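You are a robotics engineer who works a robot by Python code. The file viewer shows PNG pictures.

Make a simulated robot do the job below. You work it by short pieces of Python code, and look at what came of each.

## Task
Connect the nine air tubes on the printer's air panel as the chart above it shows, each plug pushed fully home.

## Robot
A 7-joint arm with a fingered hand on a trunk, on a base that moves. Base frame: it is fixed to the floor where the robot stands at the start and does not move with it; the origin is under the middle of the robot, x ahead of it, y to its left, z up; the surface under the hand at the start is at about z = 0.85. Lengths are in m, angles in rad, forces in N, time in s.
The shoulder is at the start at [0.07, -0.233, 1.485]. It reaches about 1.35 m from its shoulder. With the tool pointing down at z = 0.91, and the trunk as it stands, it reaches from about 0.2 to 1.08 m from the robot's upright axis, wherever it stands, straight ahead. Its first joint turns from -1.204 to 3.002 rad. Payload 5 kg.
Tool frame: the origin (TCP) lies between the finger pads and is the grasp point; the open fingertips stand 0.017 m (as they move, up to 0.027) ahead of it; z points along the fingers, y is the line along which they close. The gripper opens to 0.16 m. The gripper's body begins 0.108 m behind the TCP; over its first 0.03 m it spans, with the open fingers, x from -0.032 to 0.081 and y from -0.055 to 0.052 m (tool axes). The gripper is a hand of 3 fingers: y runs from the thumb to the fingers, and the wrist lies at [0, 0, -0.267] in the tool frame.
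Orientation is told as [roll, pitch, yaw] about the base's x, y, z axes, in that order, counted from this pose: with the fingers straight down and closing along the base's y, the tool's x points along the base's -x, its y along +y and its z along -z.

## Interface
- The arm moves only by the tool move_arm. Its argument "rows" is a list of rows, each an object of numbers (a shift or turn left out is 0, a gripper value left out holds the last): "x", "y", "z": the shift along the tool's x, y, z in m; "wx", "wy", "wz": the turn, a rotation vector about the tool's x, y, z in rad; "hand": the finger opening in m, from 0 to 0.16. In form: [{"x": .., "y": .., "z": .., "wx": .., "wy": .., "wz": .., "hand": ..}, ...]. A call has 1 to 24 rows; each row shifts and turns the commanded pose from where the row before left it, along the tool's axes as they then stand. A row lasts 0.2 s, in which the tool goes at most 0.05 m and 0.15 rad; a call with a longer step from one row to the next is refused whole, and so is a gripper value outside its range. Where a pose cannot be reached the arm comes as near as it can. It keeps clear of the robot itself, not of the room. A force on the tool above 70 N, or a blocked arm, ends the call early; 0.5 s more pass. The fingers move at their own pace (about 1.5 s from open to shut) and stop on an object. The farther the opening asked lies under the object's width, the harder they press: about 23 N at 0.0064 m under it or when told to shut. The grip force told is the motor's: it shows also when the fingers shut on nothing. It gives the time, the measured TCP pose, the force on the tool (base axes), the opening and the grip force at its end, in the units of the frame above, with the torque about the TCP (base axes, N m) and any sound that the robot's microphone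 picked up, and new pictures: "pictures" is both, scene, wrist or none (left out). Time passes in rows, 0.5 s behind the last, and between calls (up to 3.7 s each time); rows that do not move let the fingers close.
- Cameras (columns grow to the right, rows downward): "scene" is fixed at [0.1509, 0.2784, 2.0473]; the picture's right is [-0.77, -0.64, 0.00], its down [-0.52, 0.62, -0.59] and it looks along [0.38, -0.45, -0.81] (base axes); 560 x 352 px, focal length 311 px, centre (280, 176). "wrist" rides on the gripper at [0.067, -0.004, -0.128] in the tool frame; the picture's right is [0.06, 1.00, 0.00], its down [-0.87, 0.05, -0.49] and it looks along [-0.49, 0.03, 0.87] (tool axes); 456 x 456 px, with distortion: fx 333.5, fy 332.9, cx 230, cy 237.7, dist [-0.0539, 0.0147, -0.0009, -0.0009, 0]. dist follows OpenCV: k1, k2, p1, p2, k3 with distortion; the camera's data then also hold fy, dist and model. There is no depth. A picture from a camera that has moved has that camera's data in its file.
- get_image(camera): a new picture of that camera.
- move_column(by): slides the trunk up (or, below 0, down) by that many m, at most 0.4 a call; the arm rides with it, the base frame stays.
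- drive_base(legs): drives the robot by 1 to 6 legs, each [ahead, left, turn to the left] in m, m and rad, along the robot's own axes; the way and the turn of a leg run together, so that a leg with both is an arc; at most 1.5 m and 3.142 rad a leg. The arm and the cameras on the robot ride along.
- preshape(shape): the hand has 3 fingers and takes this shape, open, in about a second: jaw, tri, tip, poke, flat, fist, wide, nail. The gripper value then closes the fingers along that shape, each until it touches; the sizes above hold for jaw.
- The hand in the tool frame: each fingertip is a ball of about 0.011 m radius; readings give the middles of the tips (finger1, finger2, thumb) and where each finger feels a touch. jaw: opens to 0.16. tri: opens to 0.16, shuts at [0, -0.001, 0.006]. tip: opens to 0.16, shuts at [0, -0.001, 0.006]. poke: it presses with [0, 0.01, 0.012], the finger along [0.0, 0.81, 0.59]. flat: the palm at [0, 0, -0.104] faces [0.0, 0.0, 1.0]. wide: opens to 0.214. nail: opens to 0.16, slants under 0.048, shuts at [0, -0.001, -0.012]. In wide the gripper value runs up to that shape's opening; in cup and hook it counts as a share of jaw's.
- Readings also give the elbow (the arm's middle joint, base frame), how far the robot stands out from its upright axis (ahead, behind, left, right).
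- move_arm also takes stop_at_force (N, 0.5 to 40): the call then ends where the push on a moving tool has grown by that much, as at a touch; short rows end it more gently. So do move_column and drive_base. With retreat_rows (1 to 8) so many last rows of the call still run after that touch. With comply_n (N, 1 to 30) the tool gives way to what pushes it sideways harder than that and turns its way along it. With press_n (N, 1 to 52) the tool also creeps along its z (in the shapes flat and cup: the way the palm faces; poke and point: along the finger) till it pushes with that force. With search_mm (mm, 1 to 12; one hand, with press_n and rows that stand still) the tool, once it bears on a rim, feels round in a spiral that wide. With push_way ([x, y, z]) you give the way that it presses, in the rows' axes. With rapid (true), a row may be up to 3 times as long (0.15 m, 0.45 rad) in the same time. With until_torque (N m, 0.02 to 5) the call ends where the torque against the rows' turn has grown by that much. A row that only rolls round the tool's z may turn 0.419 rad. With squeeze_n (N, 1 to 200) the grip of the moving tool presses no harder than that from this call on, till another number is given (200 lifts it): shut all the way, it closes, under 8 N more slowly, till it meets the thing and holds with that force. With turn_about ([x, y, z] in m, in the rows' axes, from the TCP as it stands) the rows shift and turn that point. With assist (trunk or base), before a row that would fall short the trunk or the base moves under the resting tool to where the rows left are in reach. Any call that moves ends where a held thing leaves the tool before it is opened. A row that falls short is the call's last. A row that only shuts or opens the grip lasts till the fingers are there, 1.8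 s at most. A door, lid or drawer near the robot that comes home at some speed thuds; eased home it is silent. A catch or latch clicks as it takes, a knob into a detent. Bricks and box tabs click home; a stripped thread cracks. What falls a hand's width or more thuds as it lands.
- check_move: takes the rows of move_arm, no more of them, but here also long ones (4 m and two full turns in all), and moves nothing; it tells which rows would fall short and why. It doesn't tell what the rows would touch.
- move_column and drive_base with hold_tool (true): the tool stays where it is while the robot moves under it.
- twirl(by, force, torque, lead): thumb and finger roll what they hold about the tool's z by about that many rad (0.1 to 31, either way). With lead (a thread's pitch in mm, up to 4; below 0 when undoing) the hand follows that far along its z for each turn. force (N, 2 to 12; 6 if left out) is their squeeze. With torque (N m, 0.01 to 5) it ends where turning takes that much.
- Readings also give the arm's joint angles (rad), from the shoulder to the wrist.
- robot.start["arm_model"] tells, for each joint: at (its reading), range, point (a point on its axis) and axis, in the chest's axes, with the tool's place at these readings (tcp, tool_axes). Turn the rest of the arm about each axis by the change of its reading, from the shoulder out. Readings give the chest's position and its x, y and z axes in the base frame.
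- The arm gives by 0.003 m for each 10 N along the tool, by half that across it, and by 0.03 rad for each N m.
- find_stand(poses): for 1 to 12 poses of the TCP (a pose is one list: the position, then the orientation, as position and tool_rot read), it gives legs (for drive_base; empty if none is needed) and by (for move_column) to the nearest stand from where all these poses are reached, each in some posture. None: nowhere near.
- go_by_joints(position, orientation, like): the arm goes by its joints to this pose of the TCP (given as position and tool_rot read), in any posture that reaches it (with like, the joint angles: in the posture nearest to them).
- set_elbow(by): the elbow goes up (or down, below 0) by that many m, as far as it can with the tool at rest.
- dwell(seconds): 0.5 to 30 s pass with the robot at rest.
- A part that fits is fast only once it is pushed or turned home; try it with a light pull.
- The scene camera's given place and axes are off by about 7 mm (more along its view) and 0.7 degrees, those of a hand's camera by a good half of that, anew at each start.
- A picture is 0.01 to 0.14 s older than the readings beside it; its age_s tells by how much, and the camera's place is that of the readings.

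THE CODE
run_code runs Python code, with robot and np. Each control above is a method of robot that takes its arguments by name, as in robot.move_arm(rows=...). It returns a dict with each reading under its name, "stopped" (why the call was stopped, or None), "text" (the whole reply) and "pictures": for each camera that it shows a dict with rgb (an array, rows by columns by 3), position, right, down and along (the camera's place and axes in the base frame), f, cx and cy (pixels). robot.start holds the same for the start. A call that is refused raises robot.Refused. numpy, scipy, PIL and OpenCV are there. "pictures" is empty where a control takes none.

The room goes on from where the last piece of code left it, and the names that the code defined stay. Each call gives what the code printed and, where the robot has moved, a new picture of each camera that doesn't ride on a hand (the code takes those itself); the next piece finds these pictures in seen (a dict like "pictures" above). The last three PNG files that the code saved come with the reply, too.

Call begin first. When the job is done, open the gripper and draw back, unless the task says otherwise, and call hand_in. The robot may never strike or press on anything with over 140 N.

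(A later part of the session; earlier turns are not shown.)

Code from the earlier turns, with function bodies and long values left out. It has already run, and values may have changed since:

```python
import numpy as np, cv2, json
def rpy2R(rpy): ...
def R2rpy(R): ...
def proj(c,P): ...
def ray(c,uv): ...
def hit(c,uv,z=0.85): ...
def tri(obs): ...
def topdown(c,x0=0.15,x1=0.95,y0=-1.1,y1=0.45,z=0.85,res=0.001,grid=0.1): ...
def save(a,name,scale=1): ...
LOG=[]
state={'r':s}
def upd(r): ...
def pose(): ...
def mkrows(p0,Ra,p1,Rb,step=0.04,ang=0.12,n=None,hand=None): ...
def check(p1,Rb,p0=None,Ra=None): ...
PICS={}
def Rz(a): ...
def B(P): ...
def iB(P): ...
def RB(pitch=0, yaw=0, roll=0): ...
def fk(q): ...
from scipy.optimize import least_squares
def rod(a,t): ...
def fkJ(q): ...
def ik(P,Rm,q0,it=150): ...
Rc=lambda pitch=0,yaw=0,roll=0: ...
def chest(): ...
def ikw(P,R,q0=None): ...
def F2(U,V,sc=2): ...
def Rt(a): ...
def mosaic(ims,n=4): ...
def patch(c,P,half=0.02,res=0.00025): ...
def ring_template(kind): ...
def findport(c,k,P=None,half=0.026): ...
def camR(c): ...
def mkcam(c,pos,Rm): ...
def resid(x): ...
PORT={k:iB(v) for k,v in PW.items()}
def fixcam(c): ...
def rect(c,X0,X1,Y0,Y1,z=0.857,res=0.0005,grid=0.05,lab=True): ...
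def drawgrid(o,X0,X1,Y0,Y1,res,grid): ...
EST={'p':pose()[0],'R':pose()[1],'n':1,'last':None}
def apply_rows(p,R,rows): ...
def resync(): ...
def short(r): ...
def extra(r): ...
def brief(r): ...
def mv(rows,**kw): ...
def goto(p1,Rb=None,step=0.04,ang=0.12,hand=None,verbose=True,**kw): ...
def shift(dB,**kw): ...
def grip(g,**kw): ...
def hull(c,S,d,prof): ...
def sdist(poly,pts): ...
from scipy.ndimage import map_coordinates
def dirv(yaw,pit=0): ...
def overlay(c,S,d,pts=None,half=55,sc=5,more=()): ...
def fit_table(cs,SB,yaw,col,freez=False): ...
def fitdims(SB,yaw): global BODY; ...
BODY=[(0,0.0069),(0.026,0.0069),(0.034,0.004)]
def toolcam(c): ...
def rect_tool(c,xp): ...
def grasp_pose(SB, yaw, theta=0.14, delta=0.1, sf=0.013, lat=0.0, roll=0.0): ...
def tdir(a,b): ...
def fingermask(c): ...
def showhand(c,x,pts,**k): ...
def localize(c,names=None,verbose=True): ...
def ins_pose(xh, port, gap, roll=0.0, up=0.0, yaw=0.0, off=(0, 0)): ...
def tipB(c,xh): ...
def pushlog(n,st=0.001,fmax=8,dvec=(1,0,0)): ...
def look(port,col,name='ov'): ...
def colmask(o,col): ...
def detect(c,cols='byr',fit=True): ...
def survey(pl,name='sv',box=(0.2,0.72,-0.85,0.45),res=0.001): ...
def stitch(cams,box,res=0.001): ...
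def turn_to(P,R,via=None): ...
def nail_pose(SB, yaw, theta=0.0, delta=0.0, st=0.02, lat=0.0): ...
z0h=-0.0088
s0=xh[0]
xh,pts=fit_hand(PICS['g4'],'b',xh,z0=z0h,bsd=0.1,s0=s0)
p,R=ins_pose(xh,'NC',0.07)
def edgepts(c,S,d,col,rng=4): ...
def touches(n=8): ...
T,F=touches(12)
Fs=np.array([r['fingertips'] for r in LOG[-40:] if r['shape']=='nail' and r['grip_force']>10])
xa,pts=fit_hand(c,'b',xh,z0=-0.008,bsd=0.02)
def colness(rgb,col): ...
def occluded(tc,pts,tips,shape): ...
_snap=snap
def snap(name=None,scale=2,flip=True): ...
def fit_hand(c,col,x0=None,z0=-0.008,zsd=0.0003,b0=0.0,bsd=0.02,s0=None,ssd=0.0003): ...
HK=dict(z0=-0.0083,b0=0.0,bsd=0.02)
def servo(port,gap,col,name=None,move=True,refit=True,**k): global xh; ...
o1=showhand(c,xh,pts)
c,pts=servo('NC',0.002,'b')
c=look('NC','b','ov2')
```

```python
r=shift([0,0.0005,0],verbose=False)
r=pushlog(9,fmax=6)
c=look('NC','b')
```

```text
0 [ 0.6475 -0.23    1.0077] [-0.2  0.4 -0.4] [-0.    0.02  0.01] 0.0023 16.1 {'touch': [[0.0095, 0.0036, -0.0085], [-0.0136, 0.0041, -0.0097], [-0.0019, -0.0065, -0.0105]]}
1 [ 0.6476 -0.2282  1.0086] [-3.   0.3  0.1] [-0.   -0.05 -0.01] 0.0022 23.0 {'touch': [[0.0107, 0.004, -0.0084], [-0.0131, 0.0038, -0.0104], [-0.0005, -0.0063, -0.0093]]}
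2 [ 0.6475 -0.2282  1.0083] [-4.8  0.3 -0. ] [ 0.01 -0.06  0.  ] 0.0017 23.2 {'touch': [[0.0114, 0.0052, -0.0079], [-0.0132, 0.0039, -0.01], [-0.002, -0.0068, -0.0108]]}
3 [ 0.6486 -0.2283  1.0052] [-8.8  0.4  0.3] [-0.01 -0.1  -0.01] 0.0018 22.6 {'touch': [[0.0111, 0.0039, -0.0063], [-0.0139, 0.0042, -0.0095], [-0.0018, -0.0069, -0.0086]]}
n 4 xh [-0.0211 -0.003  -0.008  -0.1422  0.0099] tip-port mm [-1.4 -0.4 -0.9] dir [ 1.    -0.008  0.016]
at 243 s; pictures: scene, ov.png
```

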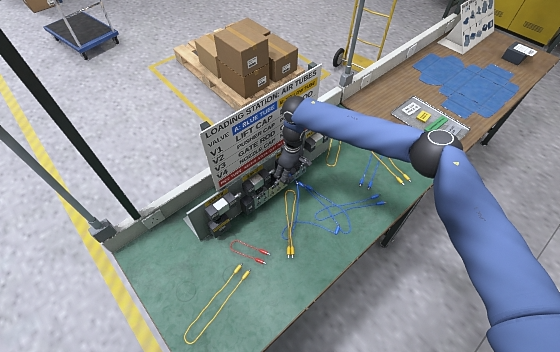

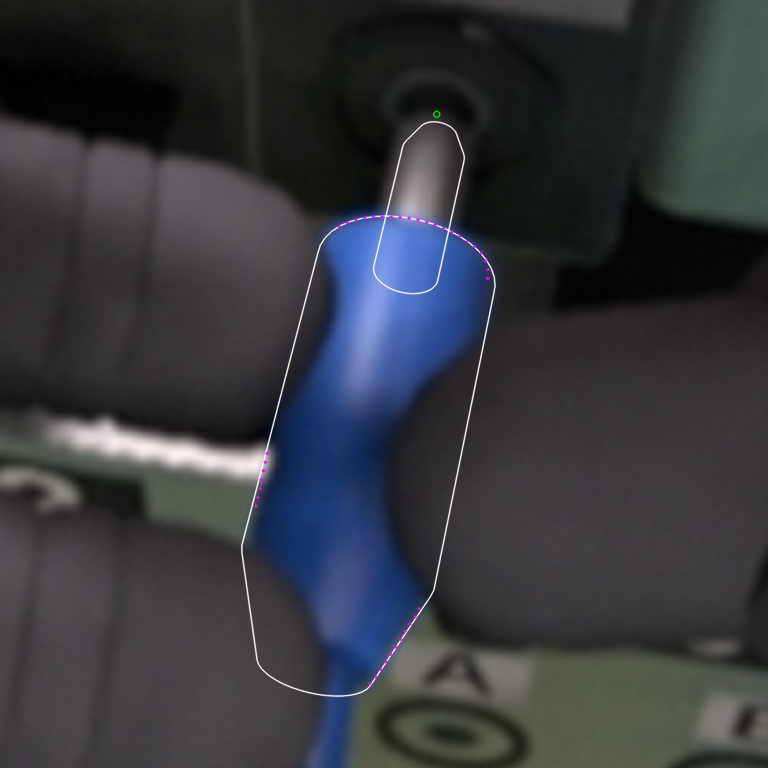

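```python
r=shift([-0.005,0,0],step=0.002)
r=shift([0,0,0.003],step=0.002)
c=look('NC','b','ov2')
r=pushlog(9,fmax=6)
c=look('NC','b')
```

```text
B [ 0.6464 -0.227   1.0075] F [-0.4 -0.4 -0.5] T [ 0.   -0.02  0.04] gap 0.0012 grip 16.6 stop None {'touch': [[0.0098, 0.0044, -0.0053], [-0.014, 0.0038, -0.0089], [-0.0015, -0.007, -0.0087]]}
B [ 0.6466 -0.2291  1.0101] F [-0.5 -0.4  0.5] T [ 0.02 -0.02  0.  ] gap 0.0013 grip 16.1 stop None {'touch': [[0.0098, 0.0041, -0.0062], [-0.0141, 0.0035, -0.0092], [-0.0022, -0.0071, -0.0087]]}
n 4 xh [-0.0212 -0.0035 -0.0079 -0.1568  0.0118] tip-port mm [-2.9 -0.3  2.6] dir [ 1.    -0.022  0.015]
0 [ 0.6487 -0.2283  1.0102] [ 0.  -0.1 -0.2] [-0.    0.01  0.02] 0.0013 16.3 {'touch': [[0.0107, 0.0042, -0.0063], [-0.0133, 0.0035, -0.0094], [-0.0025, -0.0082, -0.0089]]}
1 [ 0.6474 -0.2285  1.0088] [-0.  -0.4 -0.2] [-0.03 -0.01  0.03] 0.0012 16.1 {'touch': [[0.0101, 0.0037, -0.0059], [-0.0143, 0.0035, -0.0086], [-0.002, -0.0063, -0.0087]]}
2 [ 0.648  -0.228   1.0108] [-0.5 -0.3 -1.2] [-0.01 -0.01 -0.03] 0.0012 16.1 {'touch': [[0.0108, 0.0042, -0.0055], [-0.0146, 0.0029, -0.0089], [-0.0026, -0.0074, -0.0083]]}
3 [ 0.648  -0.2281  1.0108] [ 0.2 -0.4 -0.6] [-0.01  0.04 -0.01] 0.0012 16.1 {'touch': [[0.0102, 0.0037, -0.0052], [-0.014, 0.004, -0.0094], [-0.0013, -0.0069, -0.0083]]}
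4 [ 0.6499 -0.2293  1.0103] [-0.6  0.1 -0.7] [ 0.01  0.03 -0.01] 0.0011 15.8 {'touch': [[0.0104, 0.0036, -0.0047], [-0.0142, 0.0041, -0.0082], [-0.003, -0.0065, -0.0068]]}
5 [ 0.6507 -0.2277  1.0104] [-2.2 -0.  -1. ] [ 0.02  0.02 -0.02] 0.0004 22.8 {'touch': [[0.0091, 0.0029, -0.0033], [-0.0139, 0.0032, -0.0079], [-0.0028, -0.0066, -0.0071]]}
6 [ 0.6522 -0.2275  1.012 ] [-3.3 -0.8 -0.8] [0.04 0.01 0.  ] 0.0005 23.1 {'touch': [[0.0099, 0.0044, -0.0056], [-0.0146, 0.0032, -0.0082], [-0.0032, -0.0074, -0.0072]]}
7 [ 0.6536 -0.229   1.0104] [-3.2 -0.  -0.5] [ 0.   -0.01  0.02] 0.0008 22.6 {'touch': [[0.0104, 0.0032, -0.0049], [-0.014, 0.0025, -0.0083], [-0.003, -0.0072, -0.006]]}
8 [ 0.6545 -0.2291  1.0111] [-3.1 -0.3 -1.8] [ 0.01  0.03 -0.01] 0.0007 23.2 {'touch': [[0.0103, 0.0028, -0.0045], [-0.0141, 0.0034, -0.008], [-0.0028, -0.0072, -0.0069]]}
n 1 xh [-0.0206 -0.0038 -0.0079 -0.166   0.0113] tip-port mm [ 4.6 -0.9  3.8] dir [ 0.999 -0.033  0.011]
at 254 s; pictures: scene, ov2.png, ov.png
```

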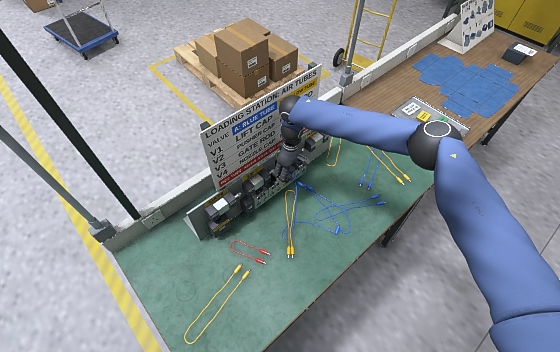

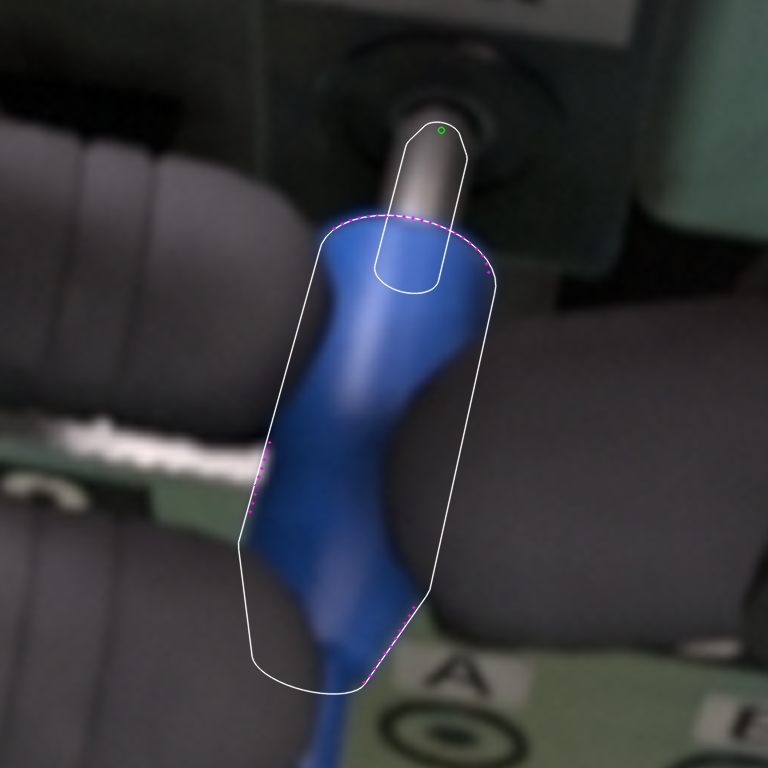

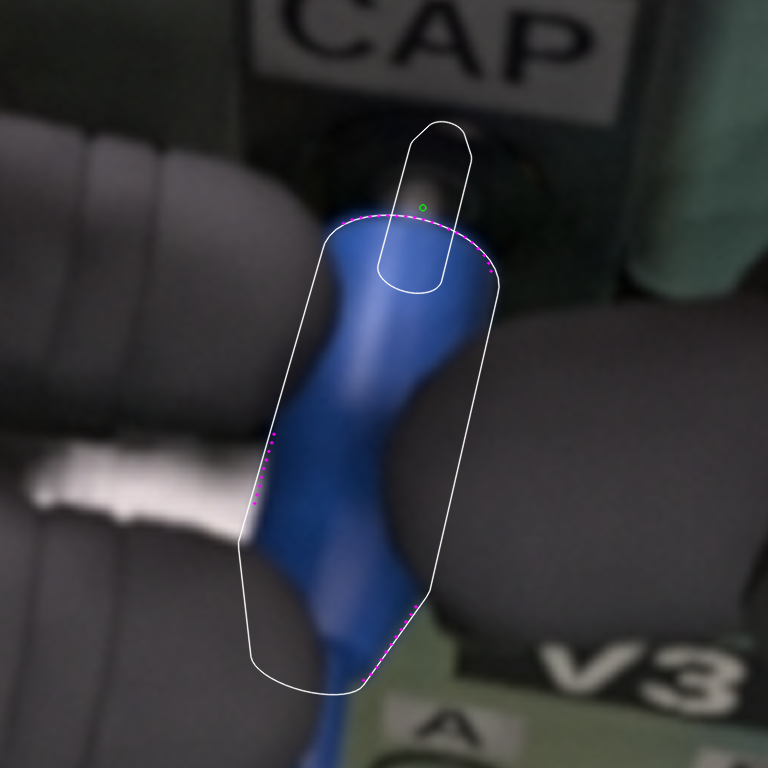

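```python
r=grip(0.03); print(brief(r))
r=shift([-0.01,0,0.03],step=0.01)
r=goto(B([0.62,-0.23,1.05]),RB(0.3,0.0))
r=upd(robot.preshape(shape='jaw'))
r=goto(B([0.60,-0.17,1.03]),RB(0.5,-0.7))
c=localize(snap('h1'))
```

```text
B [ 0.6556 -0.2293  1.0108] F [ 0.8 -0.4  0.9] T [-0.02 -0.    0.  ] gap 0.0296 grip 0.0 stop None {'mean force': [-0.91, -0.26, -0.79]}
B [ 0.6446 -0.2283  1.0419] F [ 0.1 -0.4  0.8] T [-0.    0.03  0.  ] gap 0.0297 grip 0.0 stop None {}
B [ 0.6196 -0.2299  1.0485] F [-0.2 -0.4  0.5] T [ 0.06  0.01 -0.01] gap 0.0297 grip 0.0 stop None {}
B [ 0.6007 -0.1711  1.0285] F [-0.4 -0.3 -0.1] T [ 0.02 -0.02 -0.03] gap 0.1594 grip 0.0 stop None {}
loc [('LR', 0.69), ('NR', 0.83), ('PC', 0.72), ('V1A', 0.98), ('V1B', 0.97), ('V2A', 0.96), ('V2B', 0.96), ('V3A', 0.95), ('V3B', 0.93), ('V4B', 0.89)] corr mm [-0.6  0.9  0.8] res 1.2
at 260 s; pictures: scene, h1.png
```

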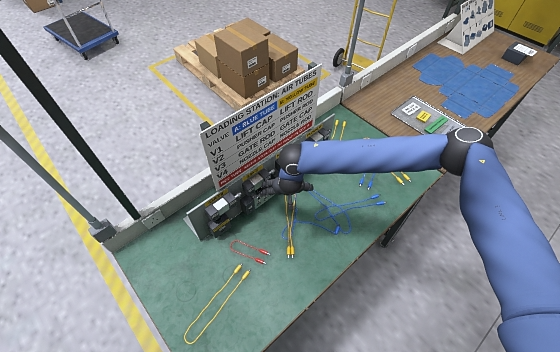

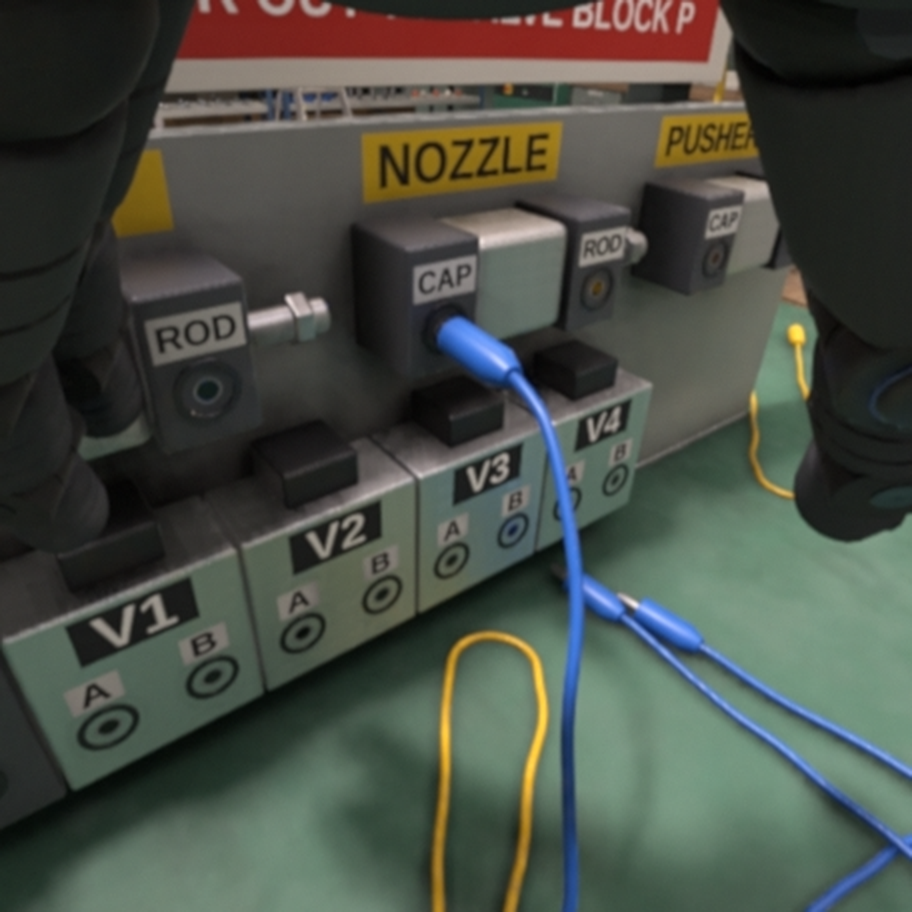

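```python
def fit_port(cs,port,col,dep=0.007,angsd=0.1):
    # x: depth, yaw, pitch(nose up), dy, dz of the axis at the face
    x=np.array([dep,0,0.0,0,0]); P=PORT[port]
    def Sd(x):
        d=dirv(x[1],x[2]); return B(P+[0,x[3],x[4]]-d*(0.014-x[0])),B(d)
    for rng in (8,5,3,2):
        pts=[edgepts(c,*Sd(x),col,rng) for c in cs]
        def f(x):
            e=np.concatenate([sdist(hull(c,*Sd(x),BODY),p_)/0.6 for c,p_ in zip(cs,pts) if len(p_)]); e=np.sign(e)*np.sqrt(np.log1p(e*e))*0.7
            return np.r_[e,x[1]/angsd,x[2]/angsd,x[3]/0.0002,x[4]/0.0002]
        x=least_squares(f,x,x_scale=[.001,.03,.03,.001,.001]).x
    S,d=Sd(x)
    return x,S,d,[overlay(c,S,d,p_,more=[B(P)],half=50,sc=5) for c,p_ in zip(cs,pts)]
ca=c
r=goto(B([0.59,-0.29,1.04]),RB(0.4,0.7)); cb=localize(snap())
xx,S,d,ov=fit_port([ca,cb],'NC','b'); print(np.round(xx,4))
for c_ in (ca,cb): print(np.round(fit_port([c_],'NC','b')[0],4))
save(np.hstack(ov),'ov.png',1.4)
```

```text
B [ 0.59   -0.2887  1.0416] F [0.7 0.3 0.3] T [0.03 0.02 0.  ] gap 0.1594 grip 0.0 stop None {}
loc [('LC', 0.79), ('LR', 0.82), ('NR', 0.87), ('V2A', 0.91), ('V2B', 0.94), ('V3A', 0.95), ('V3B', 0.96), ('V4A', 0.97), ('V4B', 0.97)] corr mm [ 0.5  0.1 -0.3] res 0.5
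[ 0.0072 -0.042   0.0341  0.      0.0003]
[ 0.0072 -0.0631  0.0052 -0.0001  0.0001]
[ 0.0071 -0.038   0.0301  0.0001  0.0002]
at 263 s; pictures: scene, ov.png
```

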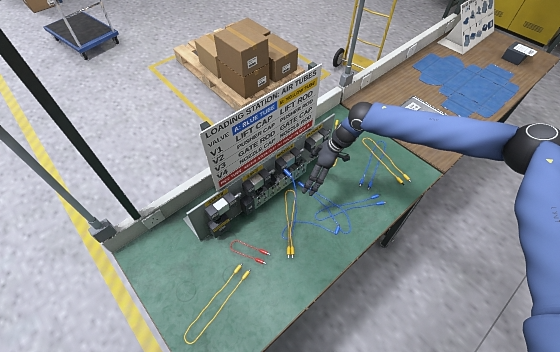

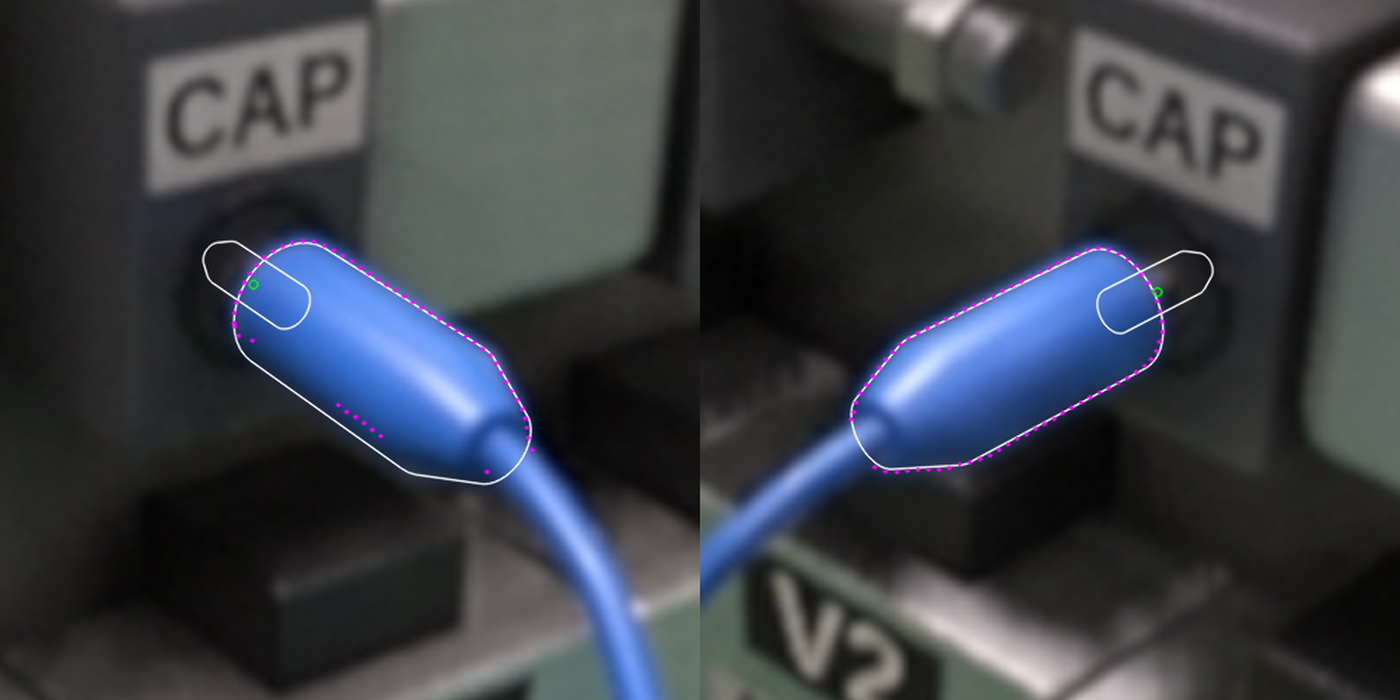

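```python
def jaw_xh(theta=0.3,delta=0.17,sC=0.023,zC=0.004):
    d=tdir(-delta,theta); S=np.array([0,-0.001,zC])+sC*d; return np.r_[S,-delta,theta]
xj=jaw_xh()
p,R=ins_pose(xj,'NC',-0.0072,up=0.02,yaw=-0.03,off=(-0.0002,0.0003))
r=goto(p-R[:,2]*0.05,R,hand=0.034)
r=goto(p-R[:,2]*0.03,R)
c=localize(snap()); EST['p'],EST['R']=c['tool']
r=goto(p,R,step=0.005,stop_at_force=2.5)
c=localize(snap('h1')); print(iB(c['tool'][0]-p))
r=mv([{'hand':0.0}]+[{}]*5,squeeze_n=10); print(brief(r),r['fingertips'])
r=mv([{}]*5,squeeze_n=30); print(brief(r),r['fingertips'])
c=snap('h2')
```

```text
B [ 0.6378 -0.228   1.0676] F [-0.6 -0.5 -0.6] T [ 0.02 -0.01 -0.01] gap 0.087 grip 0.1 stop None {}
B [ 0.6439 -0.2281  1.0478] F [0.  0.  0.6] T [-0.    0.01 -0.03] gap 0.0402 grip 7.9 stop None {}
loc [('V1A', 0.91), ('V1B', 0.93), ('V2A', 0.94), ('V3A', 0.95), ('V3B', 0.94), ('V4A', 0.95), ('V4B', 0.94)] corr mm [ 0.4 -0.6 -0.1] res 0.2
B [ 0.6529 -0.2279  1.0214] F [ 0.6 -0.3  0. ] T [0.01 0.03 0.02] gap 0.0337 grip 0.1 stop None {}
loc [('V1A', 0.93), ('V1B', 0.94), ('V2A', 0.95), ('V3A', 0.96), ('V3B', 0.95), ('V4A', 0.96), ('V4B', 0.94)] corr mm [ 0.9 -0.6 -0.6] res 0.2
[ 0.00023289 -0.00068583  0.00069095]
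B [ 0.6526 -0.2279  1.0215] F [-0.  -1.1  0.3] T [-0.    0.02 -0.02] gap 0.0055 grip 9.8 stop None {'mean force': [-0.34, 0.0, 0.02], 'touch': [[0.011, 0.0042, 0.0037], [-0.0134, 0.0032, 0.0072], [-0.0022, -0.0079, 0.005]]} [[0.015, 0.0108, 0.0055], [-0.0153, 0.0128, 0.007], [-0.0003, -0.0175, 0.0048]]
B [ 0.6527 -0.2279  1.0215] F [-0.8 -1.3  0.2] T [-0.    0.03  0.01] gap 0.0058 grip 22.8 stop None {'mean force': [-0.37, -0.51, -0.03], 'touch': [[0.011, 0.0037, 0.0032], [-0.0141, 0.0048, 0.0073], [-0.0021, -0.0071, 0.0037]]} [[0.015, 0.0108, 0.0055], [-0.015, 0.0112, 0.0055], [-0.0003, -0.0175, 0.0048]]
at 271 s; pictures: scene, h1.png, h2.png
```

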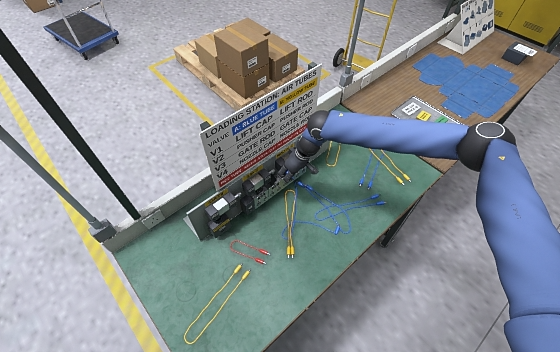

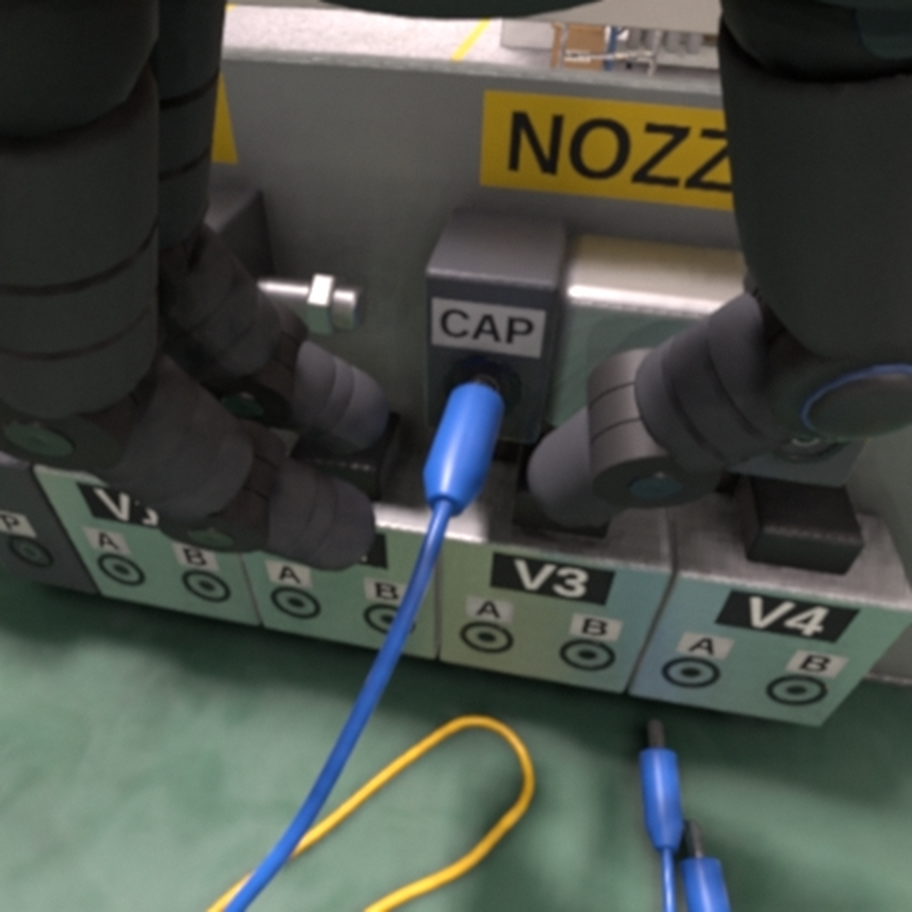

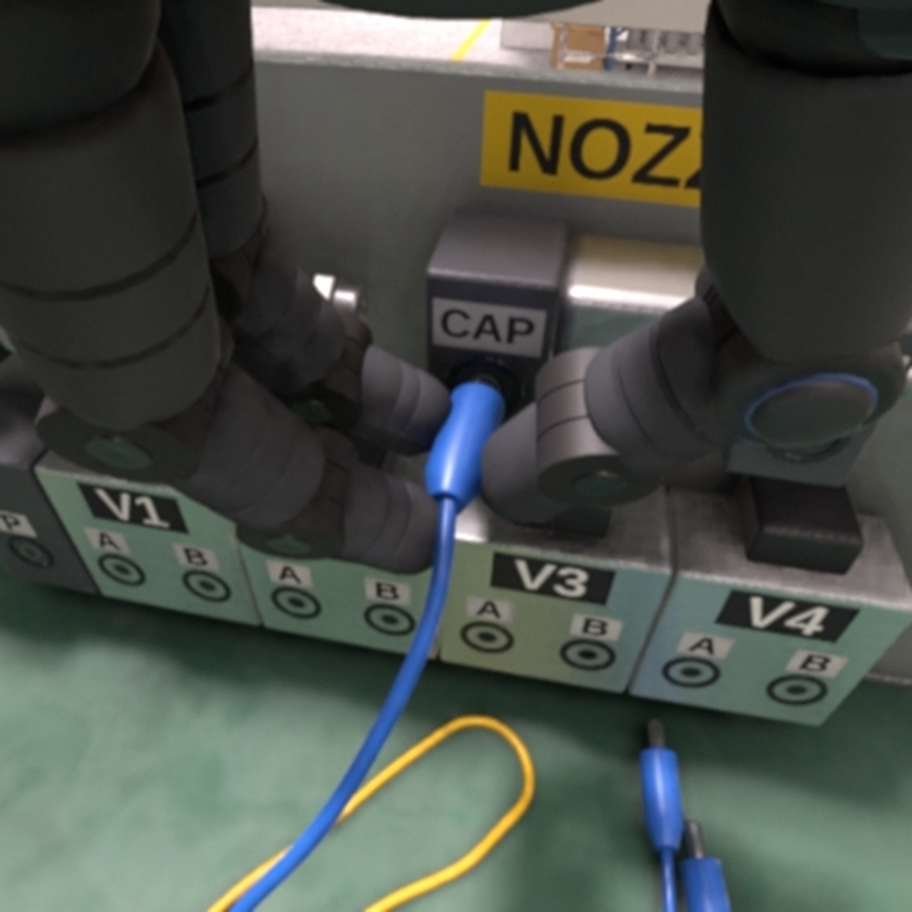

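```python
c=localize(PICS['h2']); xx,S,d,ov=fit_port([PICS['h1']],'NC','b'); print(np.round(xx,4))
p_,R_=c['tool']; dt=R_.T@B(dirv(-0.02,0.03)); St=R_.T@(B(PORT['NC']+[-0.0068,0.0002,0])-p_)
xh=np.r_[St,np.arctan2(dt[1],-dt[0]),np.arcsin(dt[2])]; print('from port',np.round(xh,4))
HK=dict(z0=xh[2]+xh[0]*np.tan(xh[4]),b0=xh[4],bsd=0.02)
xh,pts=fit_hand(PICS['h2'],'b',xh,**HK); print(np.round(xh,4),HK)
r=mv([{}]*2,squeeze_n=10)
r=pushlog(5,st=0.002,fmax=7,dvec=(-1,0,0))
r=shift([-0.01,0,0],step=0.004)
c=snap(); xa,pts=fit_hand(c,'b',xh,**HK); print(np.round(xa,4)); save(showhand(c,xa,pts),'ov.png')
```

```text
loc [('V1A', 0.92), ('V1B', 0.94), ('V2A', 0.95), ('V2B', 0.95), ('V3A', 0.96), ('V3B', 0.95), ('V4A', 0.96), ('V4B', 0.95)] corr mm [ 0.8 -0.6 -0.6] res 0.3
[ 0.008  -0.0584  0.0737  0.0007  0.0002]
from port [-0.0215 -0.0041  0.0117 -0.1573  0.2933]
[-0.0221 -0.0038  0.0118 -0.1696  0.2902] {'z0': np.float64(0.00518081053958829), 'b0': np.float64(0.29325513454192625), 'bsd': 0.02}
0 [ 0.6525 -0.2276  1.0202] [ 3.1 -1.1  0.2] [ 0.   -0.02 -0.05] 0.005 9.8 {'touch': [[0.0113, 0.0042, 0.0039], [-0.0144, 0.0041, 0.007], [-0.0023, -0.0076, 0.0052]]}
1 [ 0.6501 -0.2281  1.0204] [ 3.4 -0.4  0.6] [ 0.   -0.02 -0.05] 0.005 9.8 {'touch': [[0.0112, 0.0044, 0.0043], [-0.0142, 0.0024, 0.007], [-0.0021, -0.0076, 0.0052]]}
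2 [ 0.6473 -0.2289  1.0194] [-0.1 -0.1 -0. ] [-0.01 -0.01  0.02] 0.0049 9.8 {'touch': [[0.0113, 0.0037, 0.0039], [-0.014, 0.0038, 0.007], [-0.0022, -0.0079, 0.0058]]}
3 [ 0.6459 -0.2295  1.0199] [-0.4  0.3  0. ] [-0.    0.01 -0.01] 0.0049 10.2 {'touch': [[0.0111, 0.0033, 0.0042], [-0.014, 0.0036, 0.0074], [-0.0013, -0.0074, 0.0049]]}
4 [ 0.6435 -0.2282  1.0201] [-0.1  0.2  0.6] [-0.02  0.01  0.01] 0.0049 9.8 {'touch': [[0.0106, 0.0042, 0.004], [-0.0134, 0.004, 0.0075], [-0.0021, -0.0079, 0.0045]]}
B [ 0.6331 -0.2289  1.0197] F [-0.3  0.8 -1.3] T [ 0.02 -0.01  0.  ] gap 0.0049 grip 9.9 stop None {'touch': [[0.0112, 0.0037, 0.0042], [-0.0135, 0.0035, 0.0074], [-0.0015, -0.0084, 0.0047]]}
[-0.0218 -0.0038  0.0118 -0.1689  0.2938]
at 277 s; pictures: scene, ov.png
```

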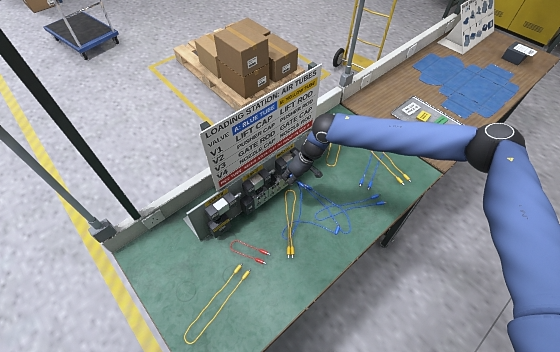

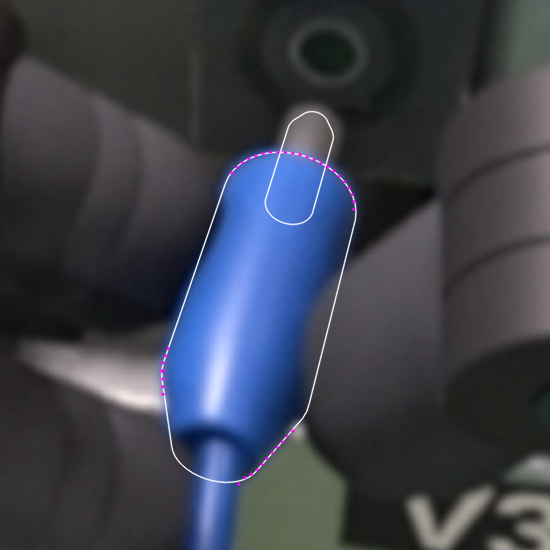

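```python
p,R=ins_pose(xh,'NC',0.04); r=goto(p,R,verbose=False)
p,R=ins_pose(xh,'V1A',0.04); r=goto(p,R,step=0.02)
c,pts=servo('V1A',0.022,'b')
c,pts=servo('V1A',0.022,'b')
c,pts=servo('V1A',0.002,'b','i1')
r=mv([{}]*3,squeeze_n=30)
r=pushlog(19,fmax=12)
c=look('V1A','b')
```

```text
B [ 0.6042 -0.0847  0.9037] F [-0.3  0.3 -0.6] T [ 0.01 -0.04 -0.05] gap 0.0049 grip 10.0 stop None {'touch': [[0.0105, 0.0038, 0.0035], [-0.014, 0.0036, 0.0068], [-0.0016, -0.0073, 0.0044]]}
n 3 xh [-0.0219 -0.0037  0.0119 -0.1666  0.2967] tip-port mm [-41.5  -0.3  -1. ] dir [ 1.     0.003 -0.007]
n 1 xh [-0.0219 -0.0038  0.0119 -0.1681  0.2981] tip-port mm [-21.6   0.2   1.2] dir [ 1.     0.002 -0.003]
n 1 xh [-0.022  -0.0038  0.012  -0.1693  0.2994] tip-port mm [-20.3   0.6  -0.4] dir [1.    0.001 0.001]
0 [ 0.6442 -0.0864  0.9037] [-0.1  0.1  0.1] [-0.02 -0.01  0.02] 0.0051 22.9 {'touch': [[0.0098, 0.0052, 0.0028], [-0.0134, 0.0039, 0.0068], [-0.0015, -0.0082, 0.0034]]}
1 [ 0.6439 -0.0861  0.9051] [-0.2 -0.1 -0.2] [-0.02 -0.02  0.02] 0.0051 23.2 {'touch': [[0.0098, 0.0038, 0.0034], [-0.0141, 0.0038, 0.0073], [-0.0014, -0.0078, 0.0041]]}
2 [ 0.6464 -0.0858  0.9031] [-0.   0.1  0.2] [-0.02 -0.01 -0.02] 0.0051 23.1 {'touch': [[0.0098, 0.0038, 0.0039], [-0.0134, 0.0043, 0.007], [-0.0019, -0.0073, 0.0036]]}
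3 [ 0.6456 -0.0874  0.9033] [ 0.2  0.1 -0. ] [ 0.02  0.   -0.02] 0.0051 23.1 {'touch': [[0.0103, 0.0035, 0.0026], [-0.0133, 0.0045, 0.0072], [-0.0021, -0.0081, 0.0043]]}
4 [ 0.6476 -0.0866  0.9036] [-0.2  0.2  0.3] [-0.01  0.03  0.04] 0.005 22.7 {'touch': [[0.0097, 0.0043, 0.0029], [-0.0148, 0.004, 0.0067], [-0.0018, -0.0068, 0.0042]]}
5 [ 0.6486 -0.0866  0.9038] [-0.8  0.4 -0. ] [-0.02 -0.01  0.01] 0.005 22.8 {'touch': [[0.0097, 0.0039, 0.0035], [-0.0138, 0.0041, 0.0067], [-0.0023, -0.0083, 0.0045]]}
6 [ 0.6488 -0.0868  0.9039] [-0.9  0.3 -0.1] [-0.02 -0.    0.03] 0.005 23.2 {'touch': [[0.0101, 0.0042, 0.0027], [-0.0135, 0.0036, 0.0069], [-0.0011, -0.0072, 0.0041]]}
7 [ 0.6509 -0.0874  0.9061] [-2.5  2.   0.1] [ 0.   -0.01  0.11] 0.005 23.3 {'touch': [[0.0106, 0.0043, 0.0025], [-0.0134, 0.0036, 0.0067], [-0.0005, -0.0066, 0.0041]]}
8 [ 0.6496 -0.0858  0.9041] [-2.7  1.8  0.5] [-0.01 -0.04  0.06] 0.0051 23.3 {'touch': [[0.0105, 0.004, 0.0033], [-0.0143, 0.0039, 0.007], [-0.0005, -0.0077, 0.0043]]}
9 [ 0.6514 -0.0866  0.903 ] [-3.8  1.8  1.3] [-0.01 -0.05  0.06] 0.0051 22.7 {'touch': [[0.0109, 0.0035, 0.0034], [-0.0138, 0.0042, 0.0067], [-0.0015, -0.0078, 0.0041]]}
10 [ 0.6515 -0.0875  0.9037] [-3.   2.1  1.1] [0.   0.04 0.09] 0.0051 23.2 {'touch': [[0.0109, 0.0044, 0.003], [-0.0141, 0.004, 0.0067], [-0.0018, -0.0073, 0.0046]]}
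11 [ 0.6531 -0.0868  0.904 ] [-2.9  2.5  0.6] [ 0.02 -0.01  0.12] 0.0051 22.9 {'touch': [[0.0109, 0.0044, 0.0033], [-0.0137, 0.0046, 0.0078], [-0.0007, -0.0072, 0.0049]]}
12 [ 0.6525 -0.0869  0.9046] [-3.8  2.9  1.2] [-0.03 -0.    0.12] 0.0054 22.9 {'touch': [[0.0112, 0.0041, 0.003], [-0.0141, 0.0047, 0.0069], [-0.0011, -0.0074, 0.0042]]}
13 [ 0.6537 -0.0878  0.9056] [-6.   2.6  1.2] [ 0.05 -0.04  0.13] 0.0054 23.5 {'touch': [[0.0115, 0.0039, 0.0031], [-0.0135, 0.0052, 0.0074], [-0.001, -0.0074, 0.0044]]}
14 [ 0.6537 -0.0878  0.9057] [-6.   3.   1.1] [ 0.   -0.03  0.13] 0.0054 23.0 {'touch': [[0.0097, 0.0045, 0.0028], [-0.0139, 0.0044, 0.0071], [-0.0009, -0.0071, 0.004]]}
15 [ 0.655  -0.0883  0.9046] [-8.2  3.4  1.1] [-0.01 -0.    0.1 ] 0.0052 22.8 {'touch': [[0.0121, 0.0034, 0.0027], [-0.0142, 0.0048, 0.0067], [-0.0013, -0.0079, 0.004]]}
16 [ 0.6554 -0.0884  0.9045] [-9.8  3.2  0.8] [ 0.01 -0.02  0.1 ] 0.0052 22.8 {'touch': [[0.0106, 0.0039, 0.0034], [-0.0132, 0.0053, 0.0071], [-0.0007, -0.0065, 0.0047]]}
17 [ 0.6555 -0.087   0.9043] [-10.3   1.9   1.6] [ 0.05 -0.02  0.07] 0.0052 23.5 {'touch': [[0.0104, 0.004, 0.003], [-0.0143, 0.0047, 0.0072], [-0.0007, -0.0068, 0.0042]]}
18 [ 0.6566 -0.0879  0.903 ] [-12.2   2.6   1.4] [ 0.   -0.03  0.05] 0.0053 23.8 {'touch': [[0.0106, 0.0041, 0.003], [-0.0142, 0.0057, 0.0079], [-0.0013, -0.0068, 0.0041]]}
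n 0 xh [-0.0222 -0.0025  0.0124 -0.1506  0.3104] tip-port mm [11.   0.5 -1.2] dir [ 1.     0.016 -0.019]
at 303 s; pictures: scene, i1.png, ov.png
```

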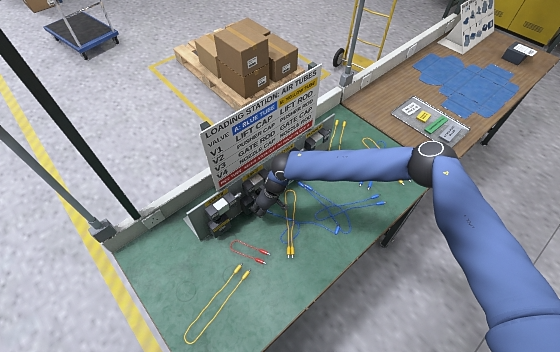

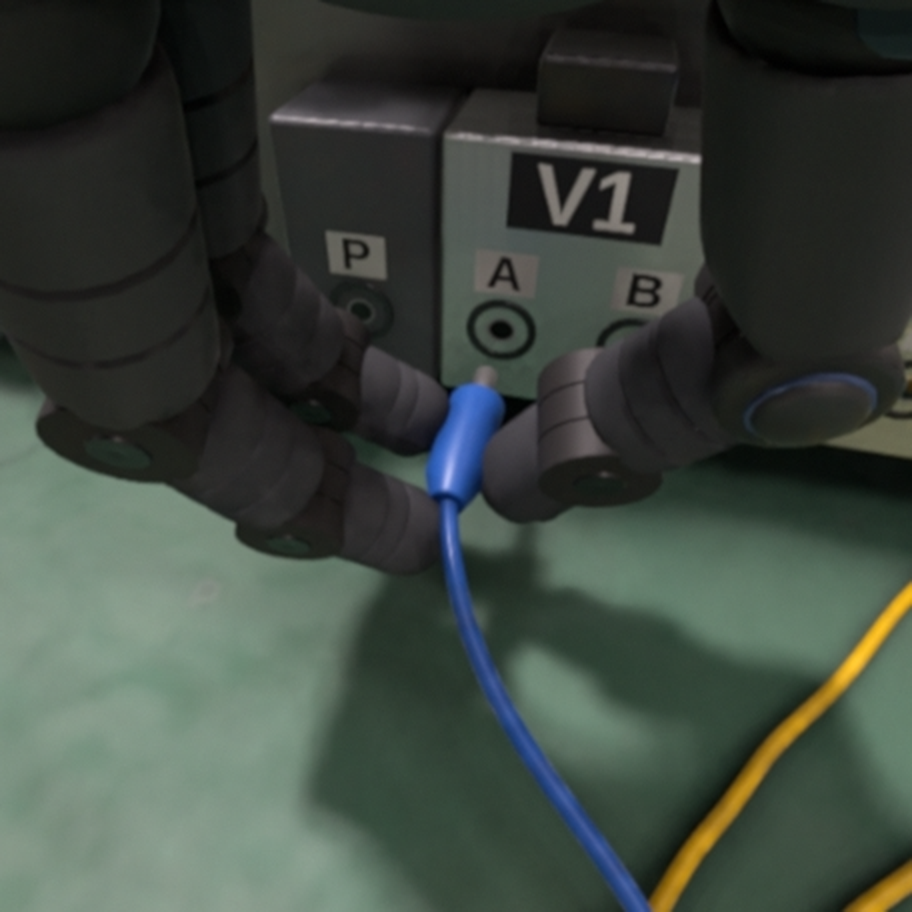

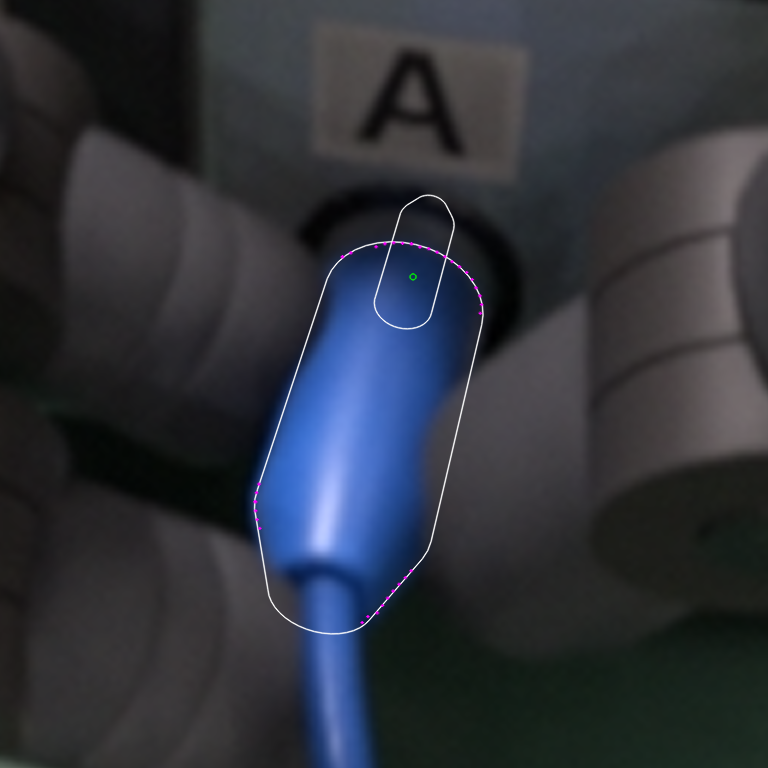

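```python
r=shift([0,0.0008,0.0003],verbose=False)
r=pushlog(10,fmax=24)
c=look('V1A','b')
```

```text
0 [ 0.6588 -0.0868  0.9025] [-9.1  2.3  1.4] [-0.   -0.04  0.09] 0.0053 23.2 {'touch': [[0.0111, 0.0043, 0.003], [-0.0141, 0.0046, 0.0064], [-0.001, -0.0063, 0.0039]]}
1 [ 0.6604 -0.0873  0.9043] [-8.9  1.9  1.3] [-0.01  0.02  0.06] 0.0053 23.3 {'touch': [[0.011, 0.0043, 0.0031], [-0.0143, 0.0048, 0.007], [-0.0013, -0.0069, 0.0036]], 'heard': 'snap'}
2 [ 0.6608 -0.0874  0.9043] [-9.   1.7  1.5] [ 0.01 -0.05  0.08] 0.0053 22.9 {'touch': [[0.0111, 0.0037, 0.0026], [-0.014, 0.0054, 0.0066], [-0.0008, -0.0071, 0.0032]]}
3 [ 0.6606 -0.0868  0.9034] [-13.2   2.4   1.7] [ 0.01 -0.03  0.12] 0.0053 23.2 {'touch': [[0.0113, 0.0049, 0.0032], [-0.0153, 0.0054, 0.0079], [-0.0015, -0.0063, 0.0046]]}
4 [ 0.6608 -0.0869  0.9033] [-18.1   3.1   2.2] [ 0.01 -0.03  0.11] 0.0058 23.5 {'touch': [[0.0114, 0.0053, 0.0016], [-0.0161, 0.006, 0.0101], [-0.0011, -0.0067, 0.0046]]}
5 [ 0.6607 -0.0868  0.9032] [-19.1   2.8   2.7] [0.01 0.04 0.11] 0.0058 23.0 {'touch': [[0.0102, 0.0052, 0.002], [-0.016, 0.0057, 0.0102], [-0.0014, -0.007, 0.0038]]}
6 [ 0.6609 -0.0871  0.9032] [-21.3   3.7   3. ] [0.05 0.03 0.17] 0.0059 23.3 {'touch': [[0.0116, 0.0052, 0.002], [-0.0169, 0.008, 0.0114], [-0.0004, -0.0072, 0.0032]]}
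7 [ 0.661  -0.0869  0.903 ] [-24.9   1.8   3.7] [0.04 0.04 0.22] 0.0057 22.5 {'touch': [[0.0108, 0.0051, 0.0015], [-0.0165, 0.0068, 0.0103], [-0.0015, -0.0076, 0.0042]]}
n 0 xh [-0.0223 -0.0024  0.0118 -0.1604  0.2899] tip-port mm [14.8  0.9 -0.6] dir [ 1.     0.011 -0.003]
at 311 s; pictures: scene, ov.png
```

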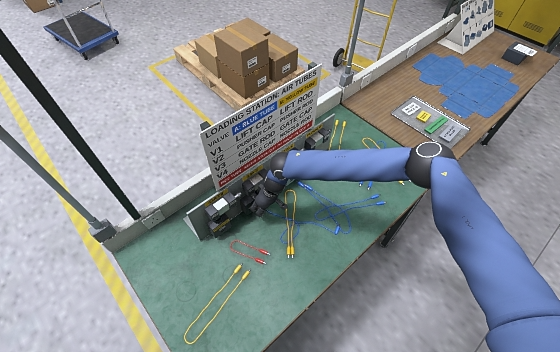

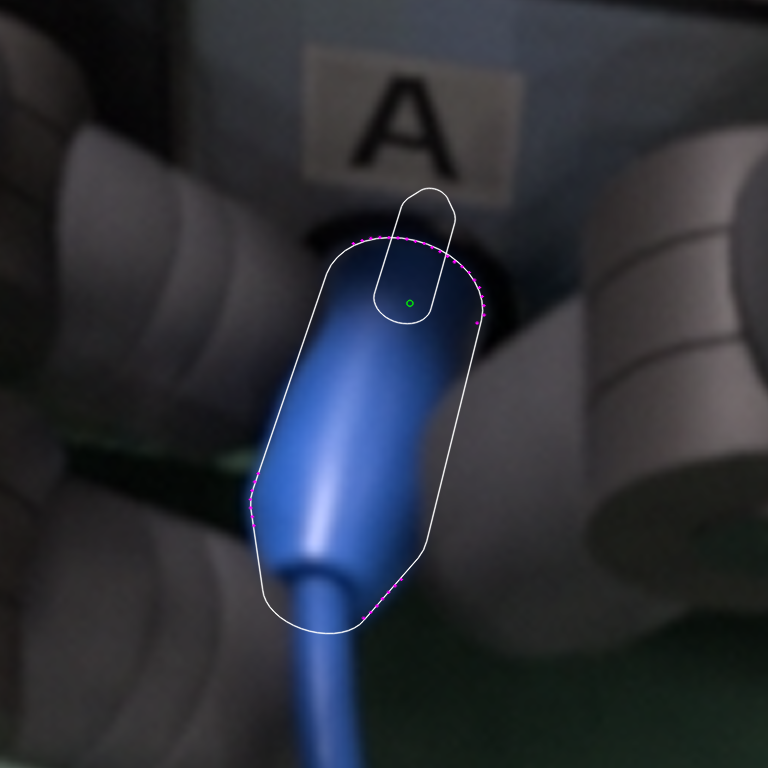

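```python
def stepF(dB,n0=2):
    d=EST['R'].T@B(dB); r=mv([dict(x=float(d[0]),y=float(d[1]),z=float(d[2]))]+[{}]*(n0+1)); return r,iB(r['mean force'])
for i in range(14):
    r,F=stepF([-0.001,0,0]); print(np.round(iB(r['position']),4),np.round(F,1),r.get('heard'))
    if F[0]>5: break
r,F=stepF([0.002,0,0]); print(F)
r=grip(0.03); print(brief(r)); resync()
r=goto(EST['p']-EST['R'][:,2]*0.05,step=0.01)
r=goto(B([0.60,-0.14,0.93]),RB(0.4,0.7),hand=0.12); cb=localize(snap('h1'))
xx,S,d,ov=fit_port([cb],'V1A','b',dep=0.014); print(np.round(xx,4))
```

```text
[ 0.661  -0.0869  0.903 ] [-24.5   1.5   4.1] None
[ 0.6609 -0.0869  0.9031] [-20.4   2.8   1.5] None
[ 0.6609 -0.0869  0.9031] [-19.9   2.6   0.7] None
[ 0.6608 -0.0869  0.9031] [-15.5   2.5   0.2] None
[ 0.6608 -0.0869  0.9031] [-11.9   2.3   0.9] None
[ 0.6606 -0.0867  0.9033] [-8.5  1.4  0.2] None
[ 0.6605 -0.0868  0.9034] [-6.5  2.2 -0.2] None
[ 0.6604 -0.0866  0.9036] [-3.9  1.2 -0.1] None
[ 0.6602 -0.0866  0.9036] [-0.2  0.9  0.1] None
[ 0.6602 -0.0866  0.9036] [ 1.2  0.4 -0.3] None
[ 0.6601 -0.0866  0.9036] [ 3.   1.  -0.2] None
[ 0.6586 -0.0864  0.9055] [ 6.5  0.7 -0.2] None
[3.3406564 0.0825521 0.45     ]
B [ 0.6584 -0.0864  0.906 ] F [ 0.6  0.7 -0.2] T [ 0.01  0.   -0.01] gap 0.0309 grip 0.1 stop None {'mean force': [1.15, -0.25, -0.22]}
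B [ 0.6467 -0.0886  0.9535] F [ 0.3  0.  -0.3] T [-0.01 -0.01 -0.01] gap 0.0306 grip 0.1 stop None {}
B [ 0.6005 -0.1407  0.9287] F [-0.1 -1.1 -0.2] T [-0.01 -0.01  0.  ] gap 0.1184 grip 0.0 stop None {}
loc [('OUT', 0.73), ('P', 0.86), ('V1B', 0.98), ('V2A', 0.97)] corr mm [ 0.5 -0.5 -0.3] res 0.6
[ 0.0141  0.0048 -0.0431  0.0002  0.0002]
at 326 s; pictures: scene, h1.png
```

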